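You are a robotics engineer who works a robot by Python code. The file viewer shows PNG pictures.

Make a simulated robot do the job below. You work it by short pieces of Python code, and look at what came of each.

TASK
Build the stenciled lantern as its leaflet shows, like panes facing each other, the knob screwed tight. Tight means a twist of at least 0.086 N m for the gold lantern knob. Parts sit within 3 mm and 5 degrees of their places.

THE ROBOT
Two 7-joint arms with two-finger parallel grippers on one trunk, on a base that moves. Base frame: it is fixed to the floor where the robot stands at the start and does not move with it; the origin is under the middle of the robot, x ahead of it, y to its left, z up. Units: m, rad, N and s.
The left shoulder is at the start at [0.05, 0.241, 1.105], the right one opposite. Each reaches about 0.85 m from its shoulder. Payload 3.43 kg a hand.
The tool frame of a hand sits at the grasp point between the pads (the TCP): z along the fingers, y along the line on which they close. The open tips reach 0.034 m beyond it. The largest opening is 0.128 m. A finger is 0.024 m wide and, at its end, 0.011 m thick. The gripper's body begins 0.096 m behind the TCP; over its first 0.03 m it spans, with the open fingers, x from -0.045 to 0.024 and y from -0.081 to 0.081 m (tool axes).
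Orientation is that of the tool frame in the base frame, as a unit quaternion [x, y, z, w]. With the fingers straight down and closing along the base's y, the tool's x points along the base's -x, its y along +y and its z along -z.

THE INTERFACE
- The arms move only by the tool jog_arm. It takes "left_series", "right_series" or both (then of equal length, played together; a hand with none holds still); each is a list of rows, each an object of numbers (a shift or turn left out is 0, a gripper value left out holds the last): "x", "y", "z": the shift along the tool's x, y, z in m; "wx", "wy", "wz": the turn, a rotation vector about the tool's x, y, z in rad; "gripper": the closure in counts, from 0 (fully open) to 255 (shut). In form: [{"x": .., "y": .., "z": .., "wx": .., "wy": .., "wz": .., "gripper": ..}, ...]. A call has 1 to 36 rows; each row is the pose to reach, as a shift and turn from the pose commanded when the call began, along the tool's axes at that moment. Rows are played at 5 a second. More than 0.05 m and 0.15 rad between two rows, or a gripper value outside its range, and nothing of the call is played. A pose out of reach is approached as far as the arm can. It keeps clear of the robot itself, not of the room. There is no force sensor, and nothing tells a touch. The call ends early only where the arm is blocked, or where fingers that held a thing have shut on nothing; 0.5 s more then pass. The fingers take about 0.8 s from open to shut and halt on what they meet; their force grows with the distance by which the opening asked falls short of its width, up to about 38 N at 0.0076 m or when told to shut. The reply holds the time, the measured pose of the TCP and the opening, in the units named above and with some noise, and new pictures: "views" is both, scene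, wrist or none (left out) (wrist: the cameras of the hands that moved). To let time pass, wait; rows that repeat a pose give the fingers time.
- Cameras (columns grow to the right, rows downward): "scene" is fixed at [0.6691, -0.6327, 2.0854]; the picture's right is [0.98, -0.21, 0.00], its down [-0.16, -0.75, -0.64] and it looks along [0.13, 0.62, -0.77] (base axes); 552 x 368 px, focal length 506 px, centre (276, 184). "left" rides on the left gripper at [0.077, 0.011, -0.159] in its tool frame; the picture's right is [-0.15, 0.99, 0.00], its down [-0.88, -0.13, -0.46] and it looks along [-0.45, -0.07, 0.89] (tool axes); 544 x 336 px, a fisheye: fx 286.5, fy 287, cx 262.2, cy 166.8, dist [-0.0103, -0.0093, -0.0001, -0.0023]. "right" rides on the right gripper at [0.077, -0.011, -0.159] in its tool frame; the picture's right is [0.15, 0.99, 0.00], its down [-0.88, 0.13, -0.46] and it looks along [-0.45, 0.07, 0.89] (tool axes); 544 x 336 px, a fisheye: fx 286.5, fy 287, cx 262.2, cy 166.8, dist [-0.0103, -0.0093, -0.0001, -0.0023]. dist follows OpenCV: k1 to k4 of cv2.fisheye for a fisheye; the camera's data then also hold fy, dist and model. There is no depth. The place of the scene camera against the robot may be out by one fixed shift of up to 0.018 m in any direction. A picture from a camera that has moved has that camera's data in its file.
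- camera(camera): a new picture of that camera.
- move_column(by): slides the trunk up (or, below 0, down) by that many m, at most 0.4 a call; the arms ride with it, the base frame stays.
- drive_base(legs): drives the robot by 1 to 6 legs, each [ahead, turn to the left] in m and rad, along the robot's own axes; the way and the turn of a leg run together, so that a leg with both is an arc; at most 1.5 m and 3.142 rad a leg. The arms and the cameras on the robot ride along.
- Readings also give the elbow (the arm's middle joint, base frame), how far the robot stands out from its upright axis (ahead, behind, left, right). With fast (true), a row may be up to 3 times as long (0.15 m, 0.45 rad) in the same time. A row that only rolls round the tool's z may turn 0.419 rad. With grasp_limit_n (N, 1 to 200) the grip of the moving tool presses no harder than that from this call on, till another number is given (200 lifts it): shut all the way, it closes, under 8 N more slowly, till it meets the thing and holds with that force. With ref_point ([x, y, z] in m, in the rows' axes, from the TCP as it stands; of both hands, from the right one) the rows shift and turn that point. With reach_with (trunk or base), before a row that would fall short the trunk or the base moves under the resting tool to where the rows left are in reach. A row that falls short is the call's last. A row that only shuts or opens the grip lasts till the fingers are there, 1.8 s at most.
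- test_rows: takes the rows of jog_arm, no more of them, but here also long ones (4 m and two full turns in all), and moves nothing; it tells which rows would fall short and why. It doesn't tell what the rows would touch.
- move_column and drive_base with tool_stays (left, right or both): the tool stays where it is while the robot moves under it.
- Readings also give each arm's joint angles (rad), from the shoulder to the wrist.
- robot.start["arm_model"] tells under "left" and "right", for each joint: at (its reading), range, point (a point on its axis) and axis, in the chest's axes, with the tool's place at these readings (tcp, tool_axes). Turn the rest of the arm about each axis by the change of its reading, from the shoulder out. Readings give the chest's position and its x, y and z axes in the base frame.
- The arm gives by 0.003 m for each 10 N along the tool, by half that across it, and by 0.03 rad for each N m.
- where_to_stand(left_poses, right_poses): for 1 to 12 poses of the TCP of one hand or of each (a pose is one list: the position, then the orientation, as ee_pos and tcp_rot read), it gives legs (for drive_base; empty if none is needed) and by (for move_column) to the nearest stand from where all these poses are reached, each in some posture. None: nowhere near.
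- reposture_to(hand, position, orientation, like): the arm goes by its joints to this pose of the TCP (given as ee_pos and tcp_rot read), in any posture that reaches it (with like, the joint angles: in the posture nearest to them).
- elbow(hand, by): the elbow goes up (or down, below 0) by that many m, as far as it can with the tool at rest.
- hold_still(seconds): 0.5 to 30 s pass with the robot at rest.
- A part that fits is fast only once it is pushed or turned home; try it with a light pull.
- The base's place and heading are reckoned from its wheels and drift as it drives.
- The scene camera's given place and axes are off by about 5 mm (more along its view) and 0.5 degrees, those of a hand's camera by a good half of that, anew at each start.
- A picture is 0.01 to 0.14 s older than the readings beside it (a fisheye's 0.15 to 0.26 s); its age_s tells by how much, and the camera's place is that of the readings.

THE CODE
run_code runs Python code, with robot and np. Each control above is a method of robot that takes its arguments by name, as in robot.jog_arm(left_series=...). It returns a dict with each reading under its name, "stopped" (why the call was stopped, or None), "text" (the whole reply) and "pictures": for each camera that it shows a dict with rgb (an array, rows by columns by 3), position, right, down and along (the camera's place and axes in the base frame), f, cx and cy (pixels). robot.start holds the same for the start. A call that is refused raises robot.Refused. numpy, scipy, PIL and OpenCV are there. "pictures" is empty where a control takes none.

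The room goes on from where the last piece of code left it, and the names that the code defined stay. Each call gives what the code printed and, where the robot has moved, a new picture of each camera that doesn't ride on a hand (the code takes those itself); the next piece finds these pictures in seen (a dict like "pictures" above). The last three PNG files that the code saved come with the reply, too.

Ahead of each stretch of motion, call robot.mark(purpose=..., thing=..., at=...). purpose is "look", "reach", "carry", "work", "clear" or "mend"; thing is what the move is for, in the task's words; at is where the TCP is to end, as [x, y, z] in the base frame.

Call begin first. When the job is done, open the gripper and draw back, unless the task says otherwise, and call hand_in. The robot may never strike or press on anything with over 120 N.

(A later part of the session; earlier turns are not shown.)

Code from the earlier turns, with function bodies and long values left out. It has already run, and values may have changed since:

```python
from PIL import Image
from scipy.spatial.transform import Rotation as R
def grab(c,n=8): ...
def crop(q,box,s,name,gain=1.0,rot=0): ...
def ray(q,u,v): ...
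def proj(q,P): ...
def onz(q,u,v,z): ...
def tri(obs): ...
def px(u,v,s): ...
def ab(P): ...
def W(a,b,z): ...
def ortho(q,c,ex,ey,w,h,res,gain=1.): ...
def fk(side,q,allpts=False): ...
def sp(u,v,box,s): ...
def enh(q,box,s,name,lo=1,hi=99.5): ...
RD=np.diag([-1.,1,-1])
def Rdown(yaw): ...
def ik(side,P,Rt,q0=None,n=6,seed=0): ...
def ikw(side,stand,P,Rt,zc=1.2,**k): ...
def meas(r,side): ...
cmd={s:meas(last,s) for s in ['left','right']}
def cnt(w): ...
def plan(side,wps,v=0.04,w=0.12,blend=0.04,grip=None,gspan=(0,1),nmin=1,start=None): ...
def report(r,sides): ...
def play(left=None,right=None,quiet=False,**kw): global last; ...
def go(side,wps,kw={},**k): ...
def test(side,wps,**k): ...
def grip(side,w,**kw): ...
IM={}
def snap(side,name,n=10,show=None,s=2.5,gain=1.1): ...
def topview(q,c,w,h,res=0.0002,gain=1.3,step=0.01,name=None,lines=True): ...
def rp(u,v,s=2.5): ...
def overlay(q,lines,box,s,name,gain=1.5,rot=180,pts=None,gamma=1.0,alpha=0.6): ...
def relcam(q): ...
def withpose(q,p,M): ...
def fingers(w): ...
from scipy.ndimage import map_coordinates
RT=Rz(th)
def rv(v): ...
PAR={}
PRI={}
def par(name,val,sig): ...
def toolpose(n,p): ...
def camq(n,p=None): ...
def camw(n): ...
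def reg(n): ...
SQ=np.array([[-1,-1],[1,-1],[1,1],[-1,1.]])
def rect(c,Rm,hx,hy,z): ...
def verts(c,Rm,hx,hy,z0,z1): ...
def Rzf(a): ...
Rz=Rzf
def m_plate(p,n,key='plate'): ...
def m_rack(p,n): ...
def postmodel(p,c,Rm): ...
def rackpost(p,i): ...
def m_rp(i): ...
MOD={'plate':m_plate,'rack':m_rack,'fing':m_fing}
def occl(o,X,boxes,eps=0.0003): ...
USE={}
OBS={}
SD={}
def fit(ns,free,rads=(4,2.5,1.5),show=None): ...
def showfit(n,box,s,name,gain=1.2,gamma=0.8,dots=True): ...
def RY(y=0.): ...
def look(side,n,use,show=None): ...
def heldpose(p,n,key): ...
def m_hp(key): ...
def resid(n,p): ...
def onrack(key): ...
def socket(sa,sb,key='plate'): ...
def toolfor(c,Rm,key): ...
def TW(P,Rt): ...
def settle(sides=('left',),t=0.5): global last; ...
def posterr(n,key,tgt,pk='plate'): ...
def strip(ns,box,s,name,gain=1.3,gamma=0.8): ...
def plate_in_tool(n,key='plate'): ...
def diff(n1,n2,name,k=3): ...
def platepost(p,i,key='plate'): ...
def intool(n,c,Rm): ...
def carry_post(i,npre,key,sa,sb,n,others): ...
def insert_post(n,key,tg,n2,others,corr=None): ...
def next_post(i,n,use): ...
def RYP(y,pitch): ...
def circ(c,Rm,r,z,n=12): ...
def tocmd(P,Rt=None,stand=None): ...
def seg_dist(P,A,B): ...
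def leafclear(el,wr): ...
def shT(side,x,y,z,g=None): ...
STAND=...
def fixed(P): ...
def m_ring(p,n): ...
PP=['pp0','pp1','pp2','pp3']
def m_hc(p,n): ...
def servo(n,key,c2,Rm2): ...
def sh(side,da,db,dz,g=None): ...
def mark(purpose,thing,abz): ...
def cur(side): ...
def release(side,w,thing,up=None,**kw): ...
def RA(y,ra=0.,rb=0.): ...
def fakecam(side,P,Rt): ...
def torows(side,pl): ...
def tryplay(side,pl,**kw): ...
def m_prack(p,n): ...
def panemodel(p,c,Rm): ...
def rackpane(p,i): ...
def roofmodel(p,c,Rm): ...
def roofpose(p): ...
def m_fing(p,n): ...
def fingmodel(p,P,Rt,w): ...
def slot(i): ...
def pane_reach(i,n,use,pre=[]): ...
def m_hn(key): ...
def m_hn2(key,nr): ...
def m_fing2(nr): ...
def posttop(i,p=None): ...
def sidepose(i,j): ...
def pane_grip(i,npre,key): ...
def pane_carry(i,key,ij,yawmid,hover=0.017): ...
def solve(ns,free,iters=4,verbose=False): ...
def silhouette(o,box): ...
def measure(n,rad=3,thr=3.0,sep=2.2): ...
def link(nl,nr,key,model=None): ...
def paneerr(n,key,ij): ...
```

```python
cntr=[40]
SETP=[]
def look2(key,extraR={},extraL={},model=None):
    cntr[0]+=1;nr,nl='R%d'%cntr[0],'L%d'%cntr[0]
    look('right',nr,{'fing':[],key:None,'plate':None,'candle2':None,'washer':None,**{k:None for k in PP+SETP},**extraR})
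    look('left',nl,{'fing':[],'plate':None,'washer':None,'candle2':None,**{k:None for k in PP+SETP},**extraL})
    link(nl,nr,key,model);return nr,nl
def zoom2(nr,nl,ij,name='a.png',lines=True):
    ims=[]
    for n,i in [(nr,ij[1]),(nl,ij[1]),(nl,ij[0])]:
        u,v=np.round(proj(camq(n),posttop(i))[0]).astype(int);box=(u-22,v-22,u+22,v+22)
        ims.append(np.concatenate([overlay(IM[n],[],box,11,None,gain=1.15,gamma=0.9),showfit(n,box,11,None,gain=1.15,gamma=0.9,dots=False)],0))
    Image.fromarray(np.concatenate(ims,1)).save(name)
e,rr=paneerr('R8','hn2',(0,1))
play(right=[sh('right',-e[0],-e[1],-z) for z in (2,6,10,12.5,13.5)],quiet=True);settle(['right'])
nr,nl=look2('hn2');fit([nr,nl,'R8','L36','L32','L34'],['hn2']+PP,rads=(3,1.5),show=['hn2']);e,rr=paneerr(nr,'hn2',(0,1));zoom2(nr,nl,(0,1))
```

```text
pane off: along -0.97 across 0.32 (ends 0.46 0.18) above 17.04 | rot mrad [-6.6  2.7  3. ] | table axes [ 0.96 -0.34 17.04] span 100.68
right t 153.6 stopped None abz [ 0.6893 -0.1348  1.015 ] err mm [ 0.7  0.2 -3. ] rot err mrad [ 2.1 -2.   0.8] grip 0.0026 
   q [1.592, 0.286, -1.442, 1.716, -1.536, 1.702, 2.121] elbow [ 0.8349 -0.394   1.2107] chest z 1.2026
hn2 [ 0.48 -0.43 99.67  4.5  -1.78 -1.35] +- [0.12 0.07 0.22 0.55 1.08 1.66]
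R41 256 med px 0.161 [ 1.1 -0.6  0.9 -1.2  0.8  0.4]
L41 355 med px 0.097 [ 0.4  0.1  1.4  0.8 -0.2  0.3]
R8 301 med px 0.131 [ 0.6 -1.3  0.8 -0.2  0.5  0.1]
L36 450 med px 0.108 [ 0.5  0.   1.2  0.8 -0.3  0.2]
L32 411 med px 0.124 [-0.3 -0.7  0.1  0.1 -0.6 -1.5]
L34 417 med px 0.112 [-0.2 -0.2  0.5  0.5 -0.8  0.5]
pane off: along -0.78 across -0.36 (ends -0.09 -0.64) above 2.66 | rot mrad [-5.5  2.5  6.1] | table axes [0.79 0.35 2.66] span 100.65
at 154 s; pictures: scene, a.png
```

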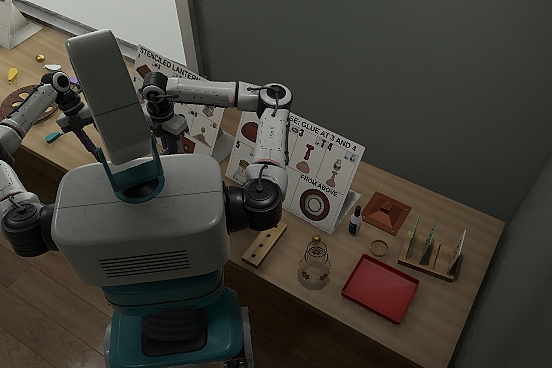

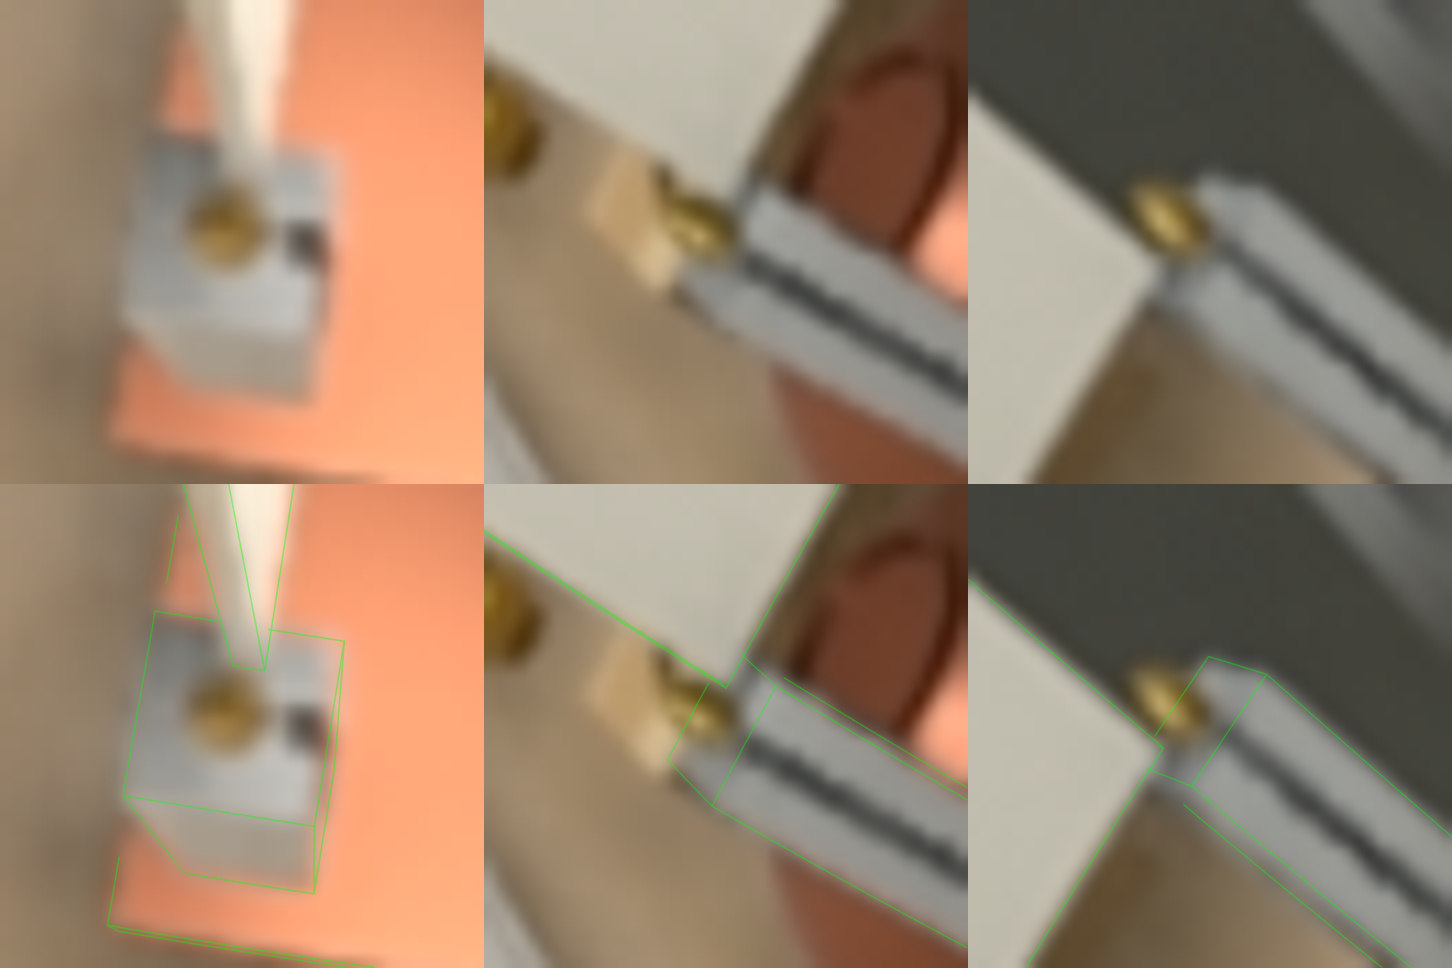

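```python
def shr(side,da,db,dz,rot=(0,0,0),about=0.1,g=None):
    A=RT@Rz(-PAR[STAND][2]);Pc,Rc=cmd[side];dR=A@rv(np.array(rot)*1e-3)@A.T;c=Pc+Rc[:,2]*about
    return (c+dR@(Pc-c)+A@np.array([da,db,dz])*1e-3,dR@Rc,g)
mark('work','white pane',cur('right')[0]-[0,0,0.132])
play(right=[shr('right',-0.7,-0.35,-z,(0,0,-4)) for z in (0.3,1,2,3,4,5,6)],quiet=True);settle(['right'])
def repane(key,ij,loose=True):
    new=key.split('_')[0]+'_%d'%(cntr[0]+1)
    par(new,PAR[key].copy(),np.array([.002,.0003,.002,.003,.03,.003]));MOD[new]=m_hn(new)
    nr,nl=look2(new)
    for i in range(4): PRI['pp%d'%i]=(PAR['pp%d'%i].copy(),np.array([.0002,.0002,.0001,.008,.008,.01]) if i in ij else np.array([.00005,.00005,.00005,.001,.001,.002]))
    fit([nr,nl],[new]+PP,rads=(4,2.5,1.5),show=[new]+['pp%d'%i for i in ij]);e,rr=paneerr(nr,new,ij);zoom2(nr,nl,ij)
    return new,nr,nl,e,rr
k,nr,nl,e,rr=repane('hn2',(0,1))
```

```text
right t 155.6 stopped None abz [ 0.6882 -0.1342  1.0113] err mm [ 0.3  1.2 -0.7] rot err mrad [ 2.1 -2.  -3.4] grip 0.0026 
   q [1.585, 0.288, -1.447, 1.721, -1.545, 1.695, 2.133] elbow [ 0.8349 -0.3962  1.2072] chest z 1.2026
hn2_42 [  0.4   -0.4  100.16   4.94  -1.57  -2.18] +- [0.17 0.09 0.34 0.77 1.68 2.11]
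pp0 [  0.43   0.11   0.78  -6.61  -7.03 -26.05] +- [0.17 0.19 0.1  4.47 2.43 9.79]
pp1 [ 0.14  0.09  1.3   0.68 -0.15 -4.94] +- [0.15 0.18 0.1  2.09 1.64 8.79]
R42 259 med px 0.125 [ 1.2 -1.4  0.6 -1.1  0.9 -0.9]
L42 350 med px 0.111 [ 0.4  0.1  1.3  0.8 -0.7 -0.1]
pane off: along 0.19 across 0.19 (ends 0.54 -0.17) above -2.08 | rot mrad [-5.8  2.9  7.9] | table axes [-0.2  -0.18 -2.08] span 100.55
at 156 s; pictures: scene, a.png
```

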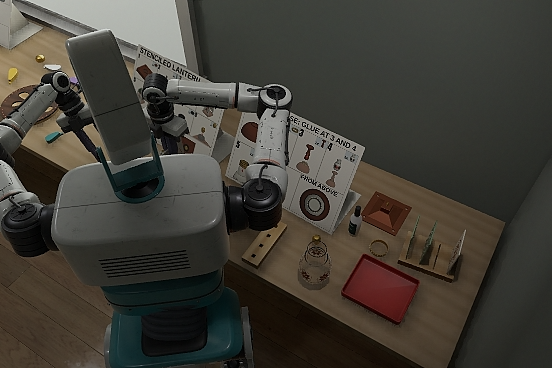

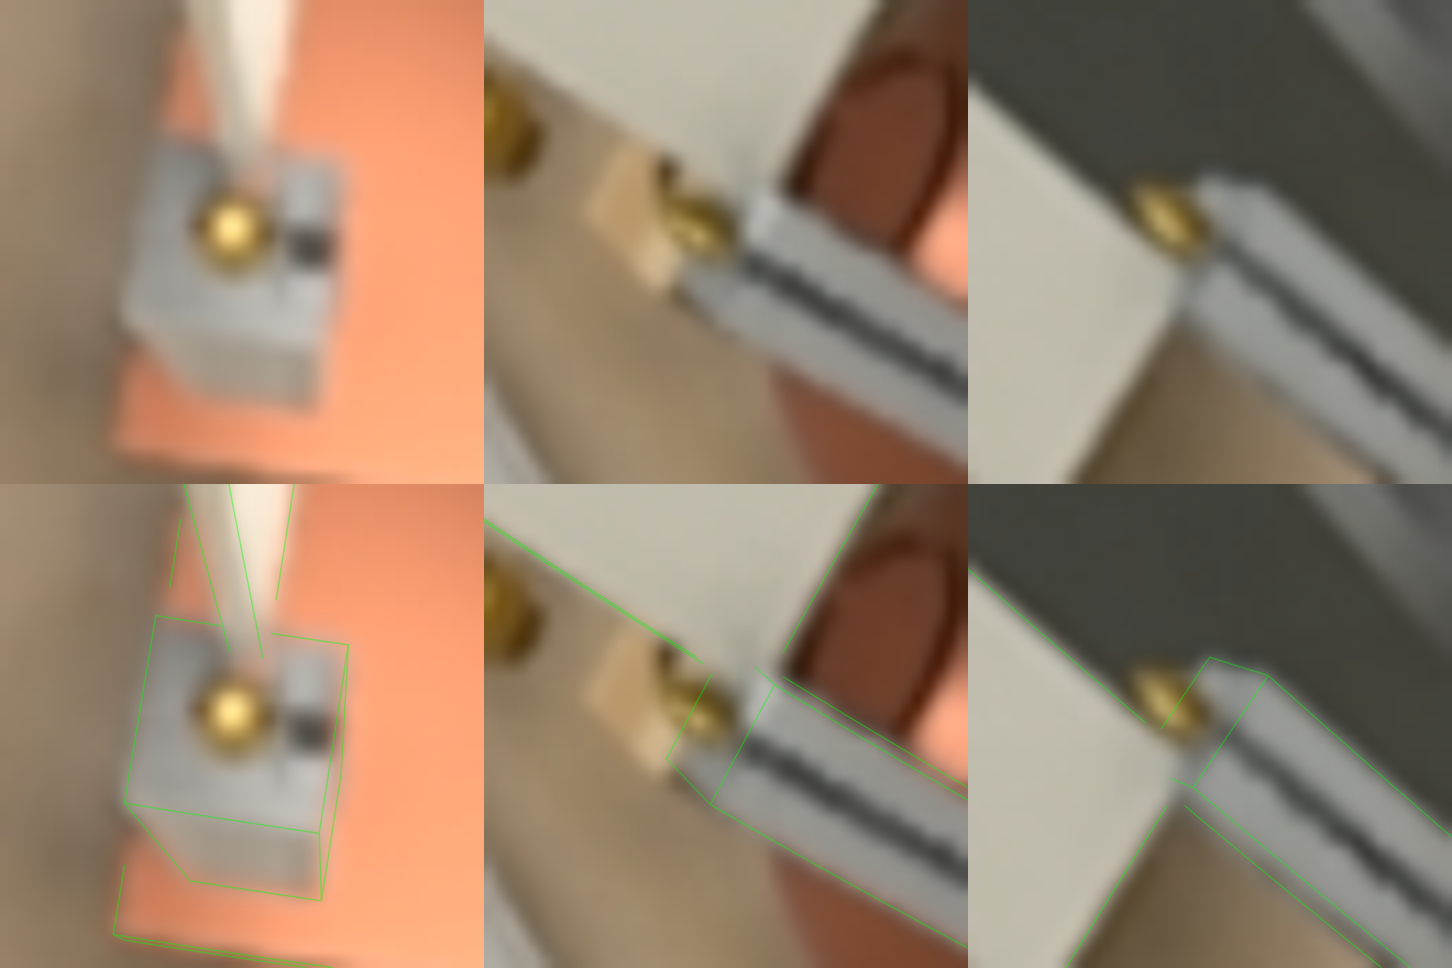

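```python
play(right=[shr('right',0,0,-z) for z in (1.5,3,4.5,6)],quiet=True);settle(['right'])
k,nr,nl,e,rr=repane(k,(0,1))
```

```text
right t 157.2 stopped None abz [ 0.6891 -0.135   1.0053] err mm [ 1.2  0.4 -0.7] rot err mrad [ 2.1 -2.  -3.4] grip 0.0026 
   q [1.574, 0.288, -1.456, 1.724, -1.555, 1.686, 2.133] elbow [ 0.8372 -0.395   1.2053] chest z 1.2026
hn2_43 [  0.4   -0.36 100.32   4.69  -1.92  -2.48] +- [0.18 0.09 0.33 0.77 1.7  2.06]
pp0 [  0.49   0.08   0.78  -7.75  -7.08 -26.76] +- [0.17 0.19 0.1  4.33 2.43 9.79]
pp1 [ 0.14  0.07  1.3   2.23  0.3  -5.01] +- [0.15 0.18 0.1  2.15 1.64 8.83]
R43 266 med px 0.14 [ 0.3 -0.6  0.4 -1.1  0.9 -1.2]
L43 348 med px 0.11 [ 0.4  0.1  1.3  0.7 -0.5  0.2]
pane off: along 0.19 across 0.14 (ends 0.67 -0.39) above -8.45 | rot mrad [-5.6  2.7 11.6] | table axes [-0.2  -0.13 -8.45] span 100.57
at 157 s; pictures: scene, a.png
```

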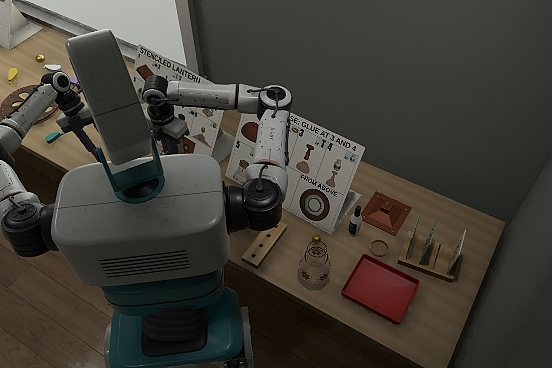

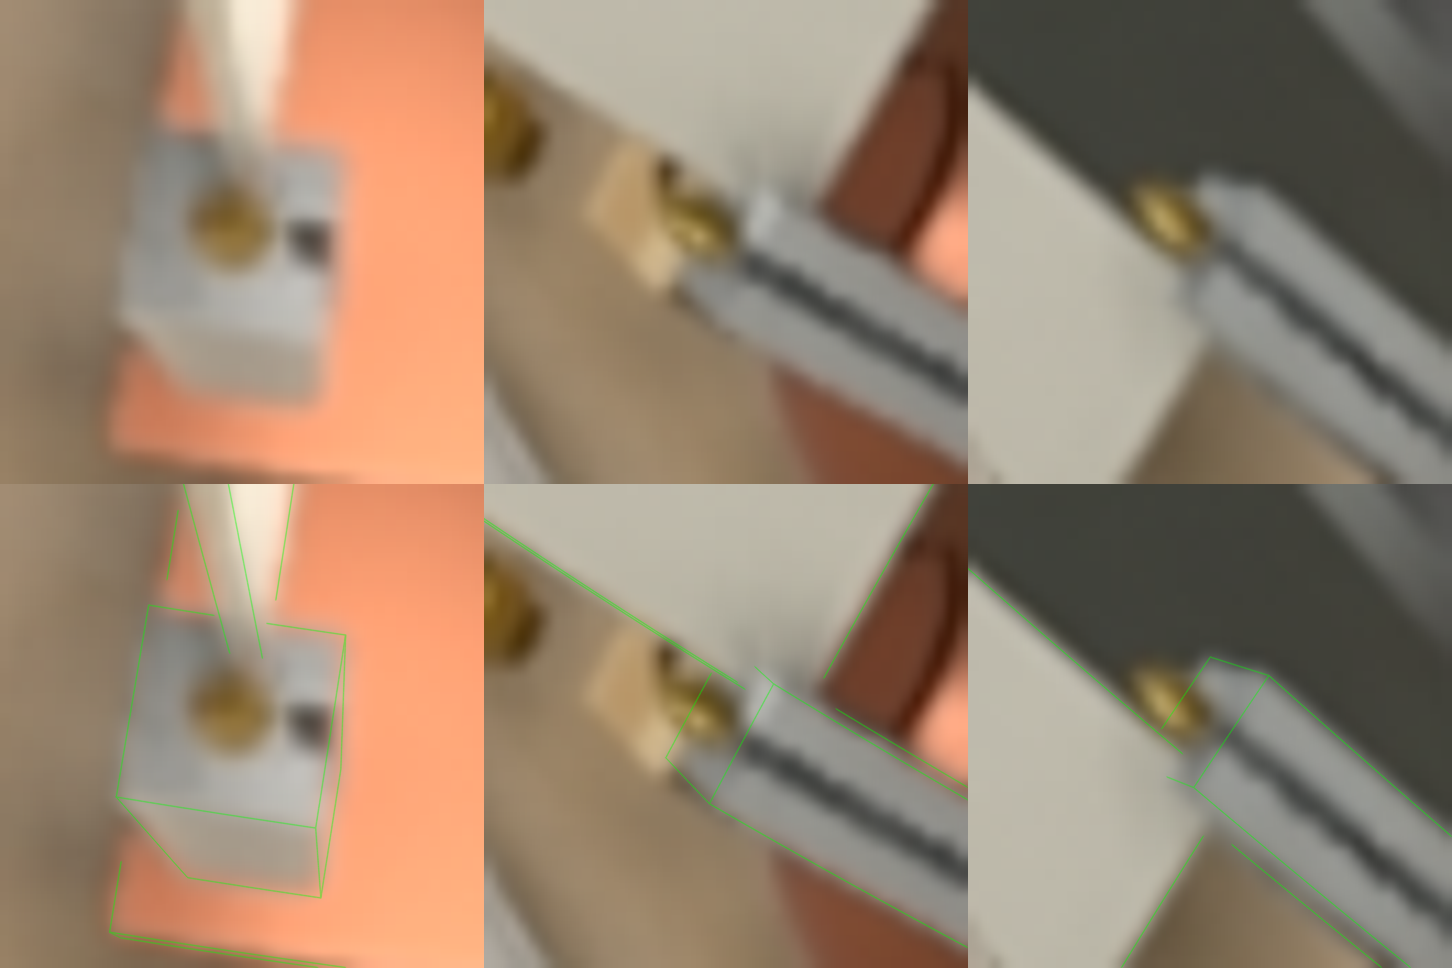

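```python
def sidehome(ij):
    A,B=socket(*SQ[ij[0]]),socket(*SQ[ij[1]]);d=A-B;return (A+B)/2,Rz(np.arctan2(d[1],d[0]))
def pane_down(nr,k,ij):
    c,Rm=sidehome(ij)
    pl=plan('right',[servo(nr,k,c+[0,0,0.09],Rm),servo(nr,k,c+[0,0,0.008],Rm)],v=0.014,blend=0.005)
    pl+=plan('right',[servo(nr,k,c+[0,0,-0.002],Rm)],start=pl[-1][:2],v=0.004)
    play(right=pl,quiet=True);settle(['right'])
def repane(key,ij):
    new=key.split('_')[0]+'_%d'%(cntr[0]+1)
    par(new,PAR[key].copy(),np.array([.002,.0003,.002,.003,.03,.003]));MOD[new]=m_hn(new)
    nr,nl=look2(new)
    for i in range(4): PRI['pp%d'%i]=(np.array([0,0,0.0004,0,0,0]),np.array([.0003,.0003,.0002,.004,.004,.015]))
    fit([nr,nl],[new]+PP,rads=(4,2.5,1.5),show=[new]+['pp%d'%i for i in ij]);e,rr=paneerr(nr,new,ij);zoom2(nr,nl,ij)
    return new,nr,nl,e,rr
pane_down(nr,k,(0,1))
k,nr,nl,e,rr=repane(k,(0,1));print('from home',(heldpose(PAR,nr,k)[0]-sidehome((0,1))[0])*1e3)
showfit(nl,(270,15,490,205),6,'b.png',dots=False,gain=1.0);crop(IM[nr],(0,0,544,336),2.5,'c.png',1.0,rot=180)
```

```text
right t 160.8 stopped None abz [ 0.6882 -0.1344  0.8846] err mm [-0.3  0.7  1.5] rot err mrad [ 3.  -0.5 -2.7] grip 0.0026 
   q [1.381, 0.283, -1.609, 1.681, -1.761, 1.506, 2.107] elbow [ 0.832  -0.3987  1.145 ] chest z 1.2026
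hn2_44 [  0.4   -0.36 100.72   4.68  -1.43  -1.75] +- [2.   0.24 0.3  1.94 4.93 2.71]
pp0 [-0.27 -0.12  0.5   0.63 -5.56  8.94] +- [ 0.21  0.28  0.18  3.5   2.27 13.71]
pp1 [ 0.26 -0.17  0.48 -0.88 -0.06  1.43] +- [0.13 0.14 0.17 1.37 1.25 6.45]
R44 344 med px 0.113 [ 1.9 -0.8  0.6 -0.8  0.3 -1.5]
L44 293 med px 0.124 [ 0.3 -0.   1.1  0.9  0.3  0.8]
pane off: along -0.41 across -0.62 (ends -0.75 -0.50) above -128.97 | rot mrad [-0.9 -0.  -2.8] | table axes [   0.42    0.61 -128.97] span 101.19
from home [ 0.0476  0.4825 -0.108 ]
at 161 s; pictures: scene, a.png, b.png, c.png
```

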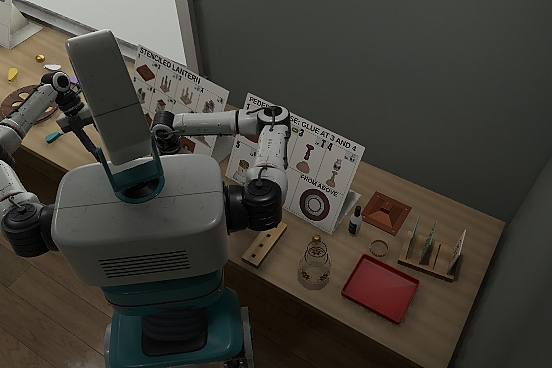

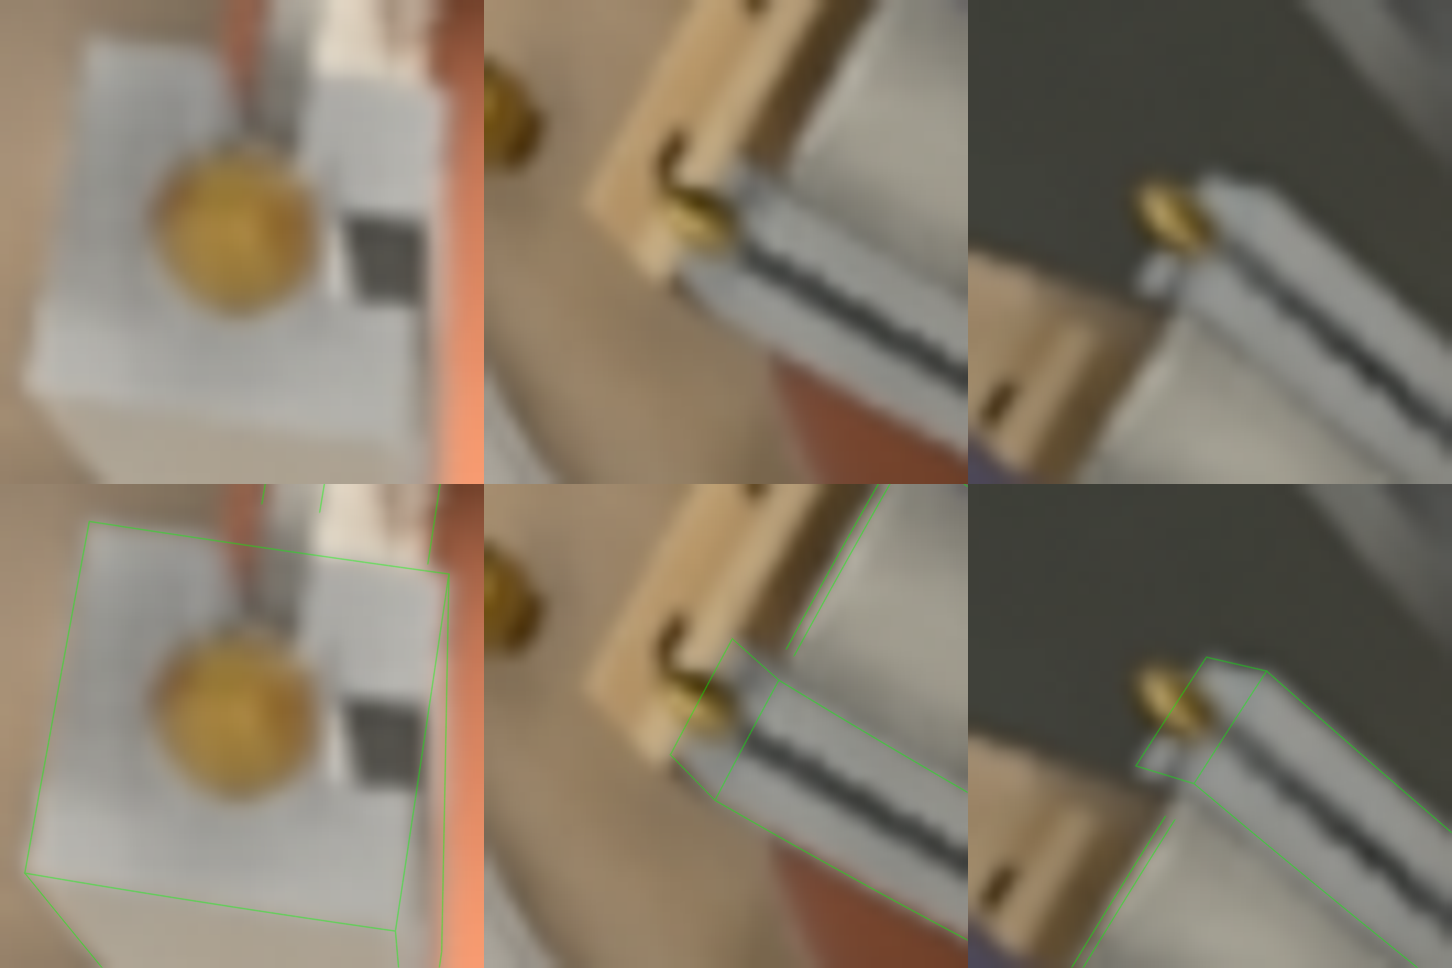

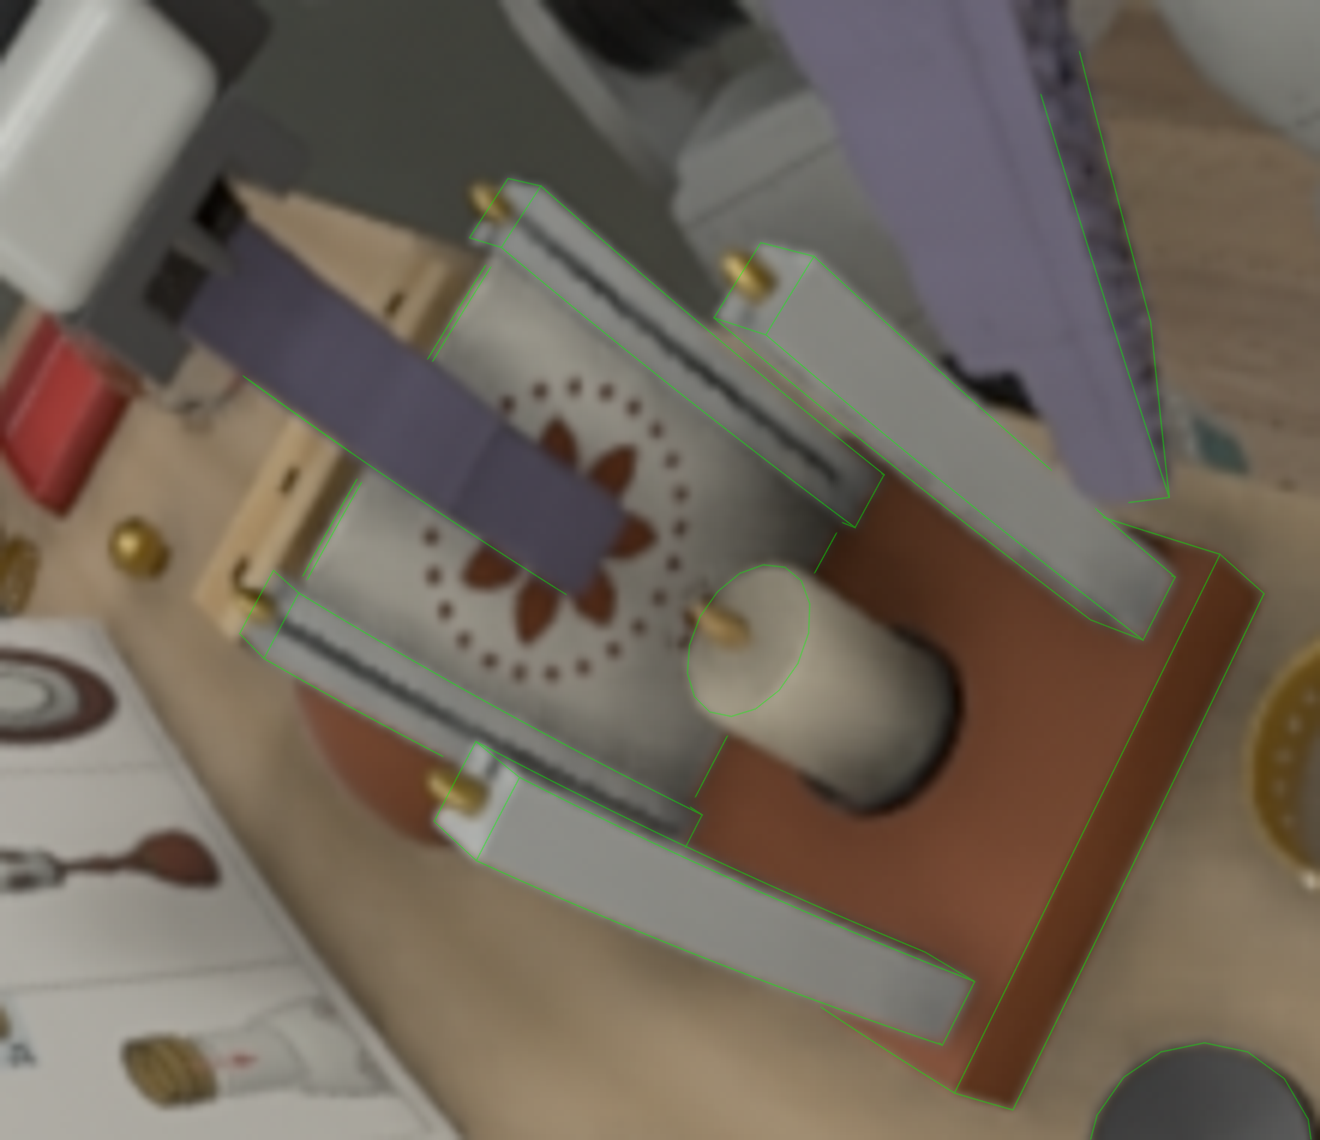

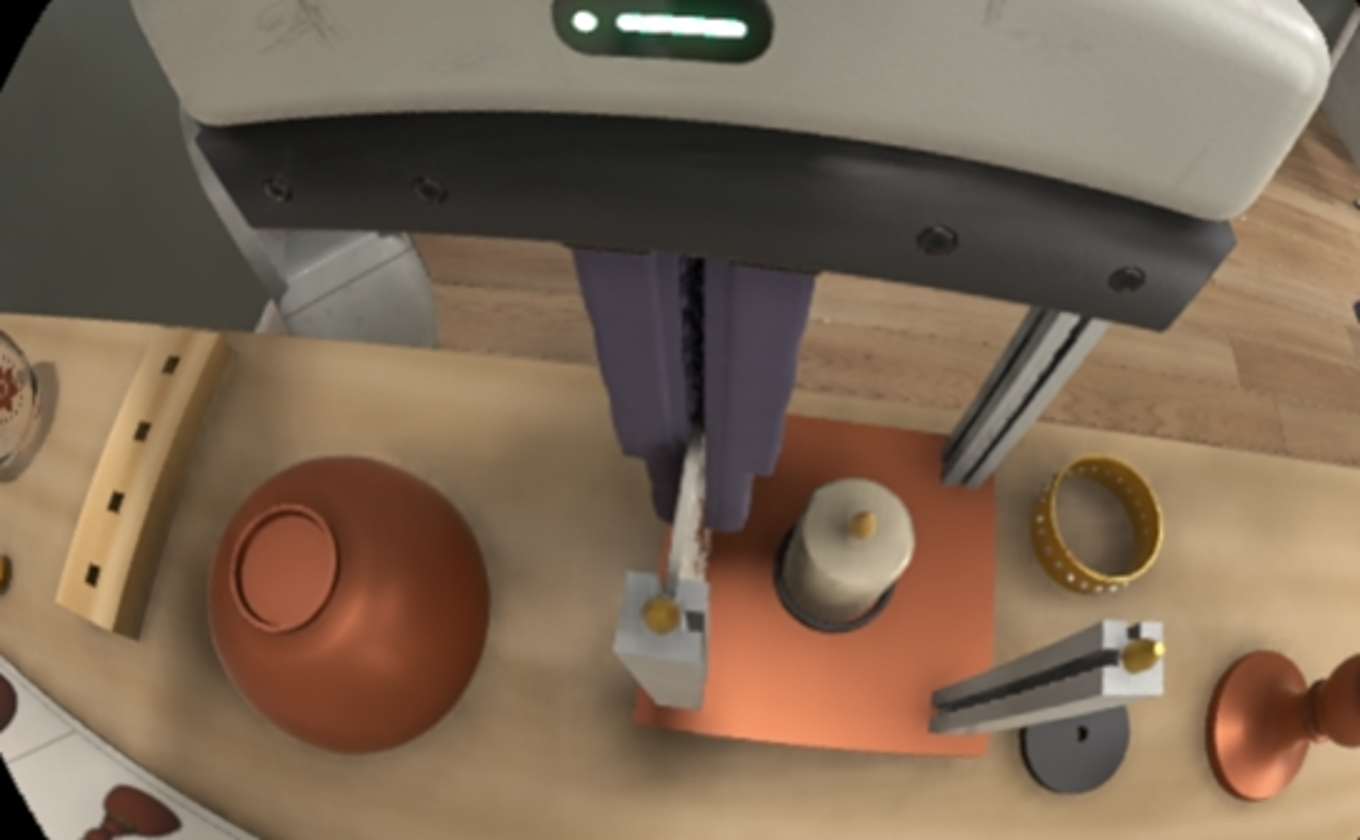

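```python
def setpane(name,ij):
    par(name,np.zeros(6),np.array([.0005,.0005,.0005,.005,.005,.005]))
    def f(p,n):
        a=p['plate'];Rm=Rz(a[3]);A,B=[a[:3]+Rm@np.r_[SQ[i]*p['plate_d'][1],0] for i in ij];d=A-B;R2_=Rz(np.arctan2(d[1],d[0]));x=p[name]
        return panemodel(p,(A+B)/2+R2_@x[:3],R2_@rv(x[3:]))
    MOD[name]=f;SETP.append(name)
setpane('sn0',(0,1))
release('right',0.024,'white pane')
p0,R0_=cur('right')
mark('reach','white pane',np.r_[slot(3)[:2],0.866])
tryplay('right',plan('right',[tocmd([p0[0],p0[1],0.995],R0_),tocmd([0.76,-0.33,1.0],RA(-3.1))],v=0.035,blend=0.02),quiet=True)
look('right','R45',{},'b.png');USE.pop('R45')
pane_reach(3,'R46',['fing','prack','roof','rn0','rn1','rn3'],pre=[tocmd([0.84,-0.64,1.0],RA(-3.06))])
fit(['R46'],['rn3'],rads=(3,2,1.5));intool('R46',slot(3),Rz(PAR['prack'][3]-np.pi))
```

```text
right t 170.3 stopped None abz [ 0.9444 -0.9342  0.8659] err mm [-1.1 -0.4 -0.1] rot err mrad [ 3.8 -1.3 -3.4] grip 0.0244 
   q [1.688, 1.977, -1.979, 0.969, -1.431, 1.297, -0.459] elbow [ 0.6721 -0.8315  1.1805] chest z 1.2004
rn3 [ 0.09 -0.26 50.5  -0.1  -2.1 ] +- [0.18 0.17 1.59 0.96 1.15]
R46 411 med px 0.178 [ 0.8 -0.4 -0.3  1.1  1.   1.5]
bottom in tool [ 0.17 -0.35 91.95] rot [-5.1 -1.5 -2. ]
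at 170 s; pictures: scene, b.png, a.png
```

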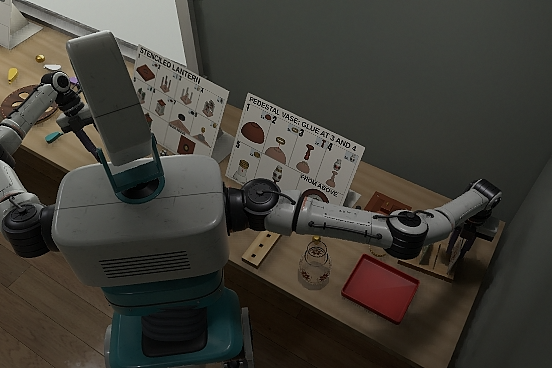

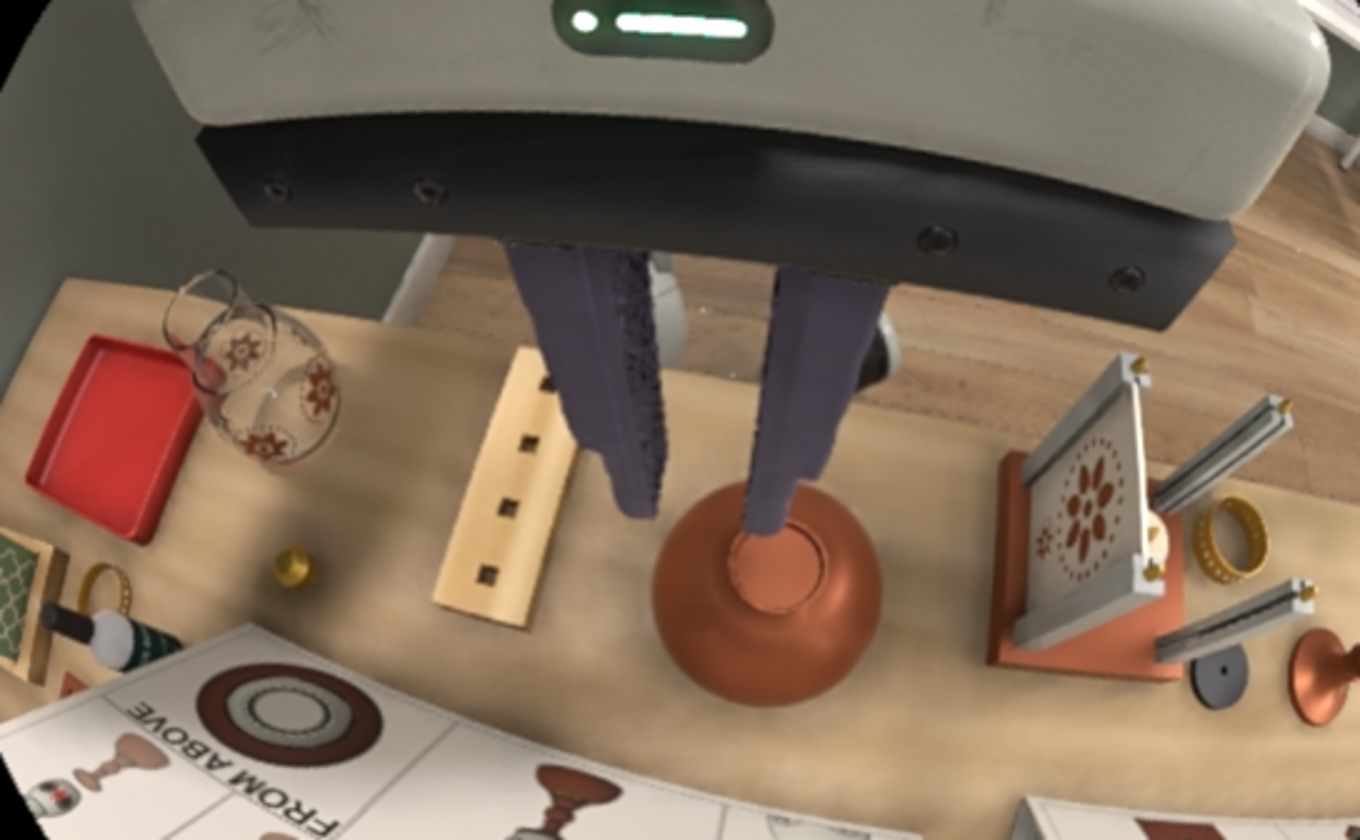

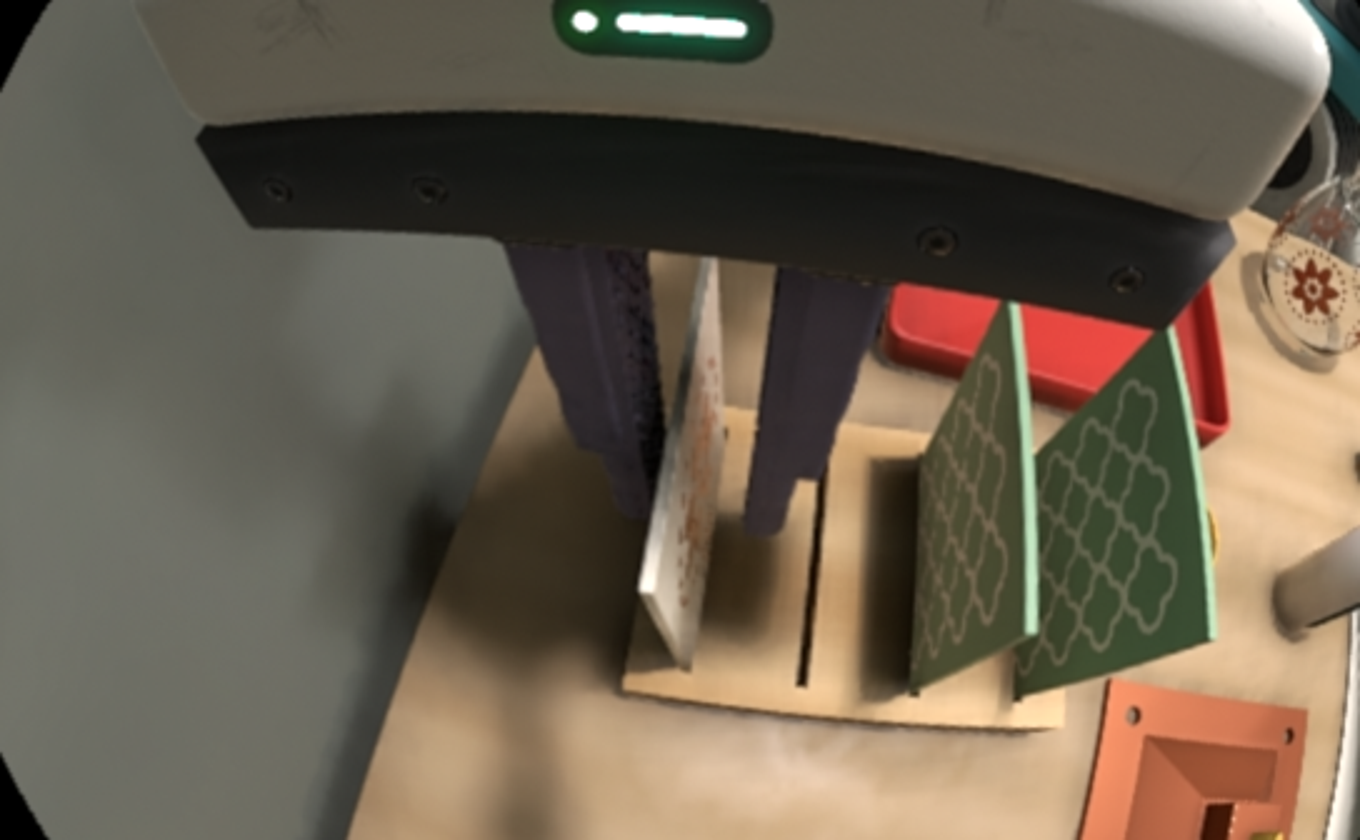

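```python
def pane_grip(i,npre,key):
    P,Rt=toolpose(npre,PAR);c,Rm=rackpane(PAR,i);x=Rt.T@(c-P);ry=R.from_matrix(Rt.T@Rz(PAR['prack'][3]-np.pi)@RD).as_rotvec()[1]
    par(key,[x[0]-0.0003,-0.0004,x[2]-0.0008,0.0046,ry,-0.0018],np.array([.001,.0002,.001,.002,.01,.002]));MOD[key]=m_hn(key)
    r=grip('right',0.0,grasp_limit_n=25)
    if r['right_grip_width']<0.0008: raise RuntimeError('empty?')
def postprior(lean=0.002):
    for i in range(4): PRI['pp%d'%i]=(np.array([0,0,0.0004,0,0,0]),np.array([.0003,.0003,.0002,lean,lean,.015]))
pane_grip(3,'R46','hn3')
pane_carry(3,'hn3',(3,2),(-3.06,-3.1))
postprior()
nr,nl=look2('hn3');fit([nr,nl],['hn3']+PP,rads=(4,2.5,1.5));e,rr=paneerr(nr,'hn3',(3,2));zoom2(nr,nl,(3,2))
showfit(nl,(280,15,544,250),5,'b.png',gain=1.0);crop(IM[nr],(0,0,544,336),2.5,'c.png',1.0,rot=180)
hov=[nr,nl]
```

```text
right t 171.8 stopped None abz [ 0.9444 -0.9342  0.8659] err mm [-1.1 -0.5 -0.1] rot err mrad [ 3.8 -1.3 -3.4] grip 0.0021 
   q [1.688, 1.977, -1.979, 0.969, -1.431, 1.297, -0.459] elbow [ 0.6721 -0.8315  1.1805] chest z 1.2004
37
Traceback (most recent call last):
  File "code70", line 10, in <module>
    pane_carry(3,'hn3',(3,2),(-3.06,-3.1))
    ~~~~~~~~~~^^^^^^^^^^^^^^^^^^^^^^^^^^^^
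  File "code63", line 14, in pane_carry
    tryplay('right',pl,quiet=True);settle(['right'])
    ~~~~~~~^^^^^^^^^^^^^^^^^^^^^^^
  File "code57", line 13, in tryplay
    t=robot.test_rows(**{side+'_series':torows(side,pl)})['text']
      ~~~~~~~~~~~~~~~^^^^^^^^^^^^^^^^^^^^^^^^^^^^^^^^^^^^
Refused: the rows must be a list of 1 to 36 entries
at 172 s; pictures: scene
```

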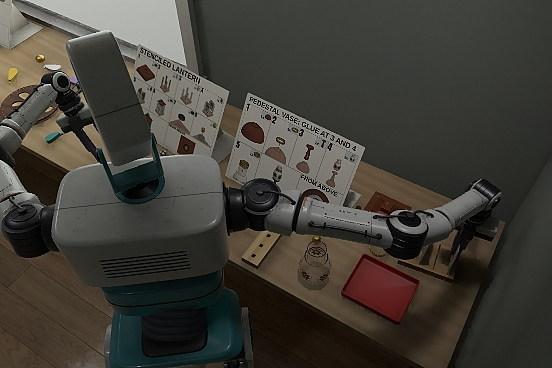

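```python
def pane_carry(i,key,ij,yawmid,hover=0.015,v=0.043):
    c,Rm=sidepose(*ij);P,Rt=toolfor(c+[-0.001,0,hover],Rm,key);p0,R0_=cur('right')
    mark('carry','white pane' if i>1 else 'green pane',P-[0,0,hover+0.128])
    pl=plan('right',[tocmd([p0[0],p0[1],0.892],R0_)],v=0.013)
    pl+=plan('right',[tocmd([p0[0],p0[1],1.044],R0_),tocmd([0.84,-0.64,1.044],RA(yawmid[0])),tocmd([0.79,-0.38,1.044],RA(yawmid[1])),tocmd(np.r_[P[:2],1.044],Rt)],start=pl[-1][:2],v=v,w=0.14,blend=0.025)
    pl+=plan('right',[tocmd(P,Rt)],start=pl[-1][:2],v=0.008)
    print(len(pl))
    tryplay('right',pl,quiet=True);settle(['right'])
pane_carry(3,'hn3',(3,2),(-3.06,-3.1))
postprior()
nr,nl=look2('hn3');fit([nr,nl],['hn3']+PP,rads=(4,2.5,1.5));e,rr=paneerr(nr,'hn3',(3,2));zoom2(nr,nl,(3,2))
showfit(nl,(280,15,544,250),5,'b.png',gain=1.0);crop(IM[nr],(0,0,544,336),2.5,'c.png',1.0,rot=180)
hov=[nr,nl]
```

```text
35
right t 179.6 stopped None abz [ 0.688  -0.0358  1.0264] err mm [ 0.7  0.2 -1.5] rot err mrad [-1.4 -2.4  1.3] grip 0.0022 
   q [1.649, -0.023, -1.478, 1.196, -1.532, 1.689, 1.923] elbow [ 0.7769 -0.3177  1.2306] chest z 1.2023
hn3 [  0.42  -0.36 100.87   5.52  -1.84  -1.65] +- [0.14 0.08 0.28 0.7  1.24 1.57]
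pp0 [ -0.32  -0.23   0.47   0.71  -1.2  -13.76] +- [0.18 0.18 0.19 1.49 1.55 9.29]
pp1 [ 0.31 -0.24  0.43  0.85 -0.03 -6.68] +- [ 0.17  0.19  0.19  1.5   1.55 11.91]
pp2 [ 0.29  0.12  0.33  0.46 -0.13 -2.99] +- [ 0.14  0.18  0.17  1.52  1.27 10.91]
pp3 [ 0.    0.27  0.41  0.18 -1.05  2.83] +- [0.14 0.23 0.17 1.76 1.42 9.29]
R45 298 med px 0.175 [ 1.  -0.6  0.8 -0.1  0.2  0.5]
L45 317 med px 0.123 [ 0.4 -0.   0.7 -0.5 -0.4  1. ]
pane off: along -0.96 across 0.93 (ends 0.87 0.99) above 13.33 | rot mrad [ 0.5  1.8 -1.3] | table axes [ 0.94 -0.96 13.33] span 100.35
at 180 s; pictures: scene, a.png, b.png, c.png
```

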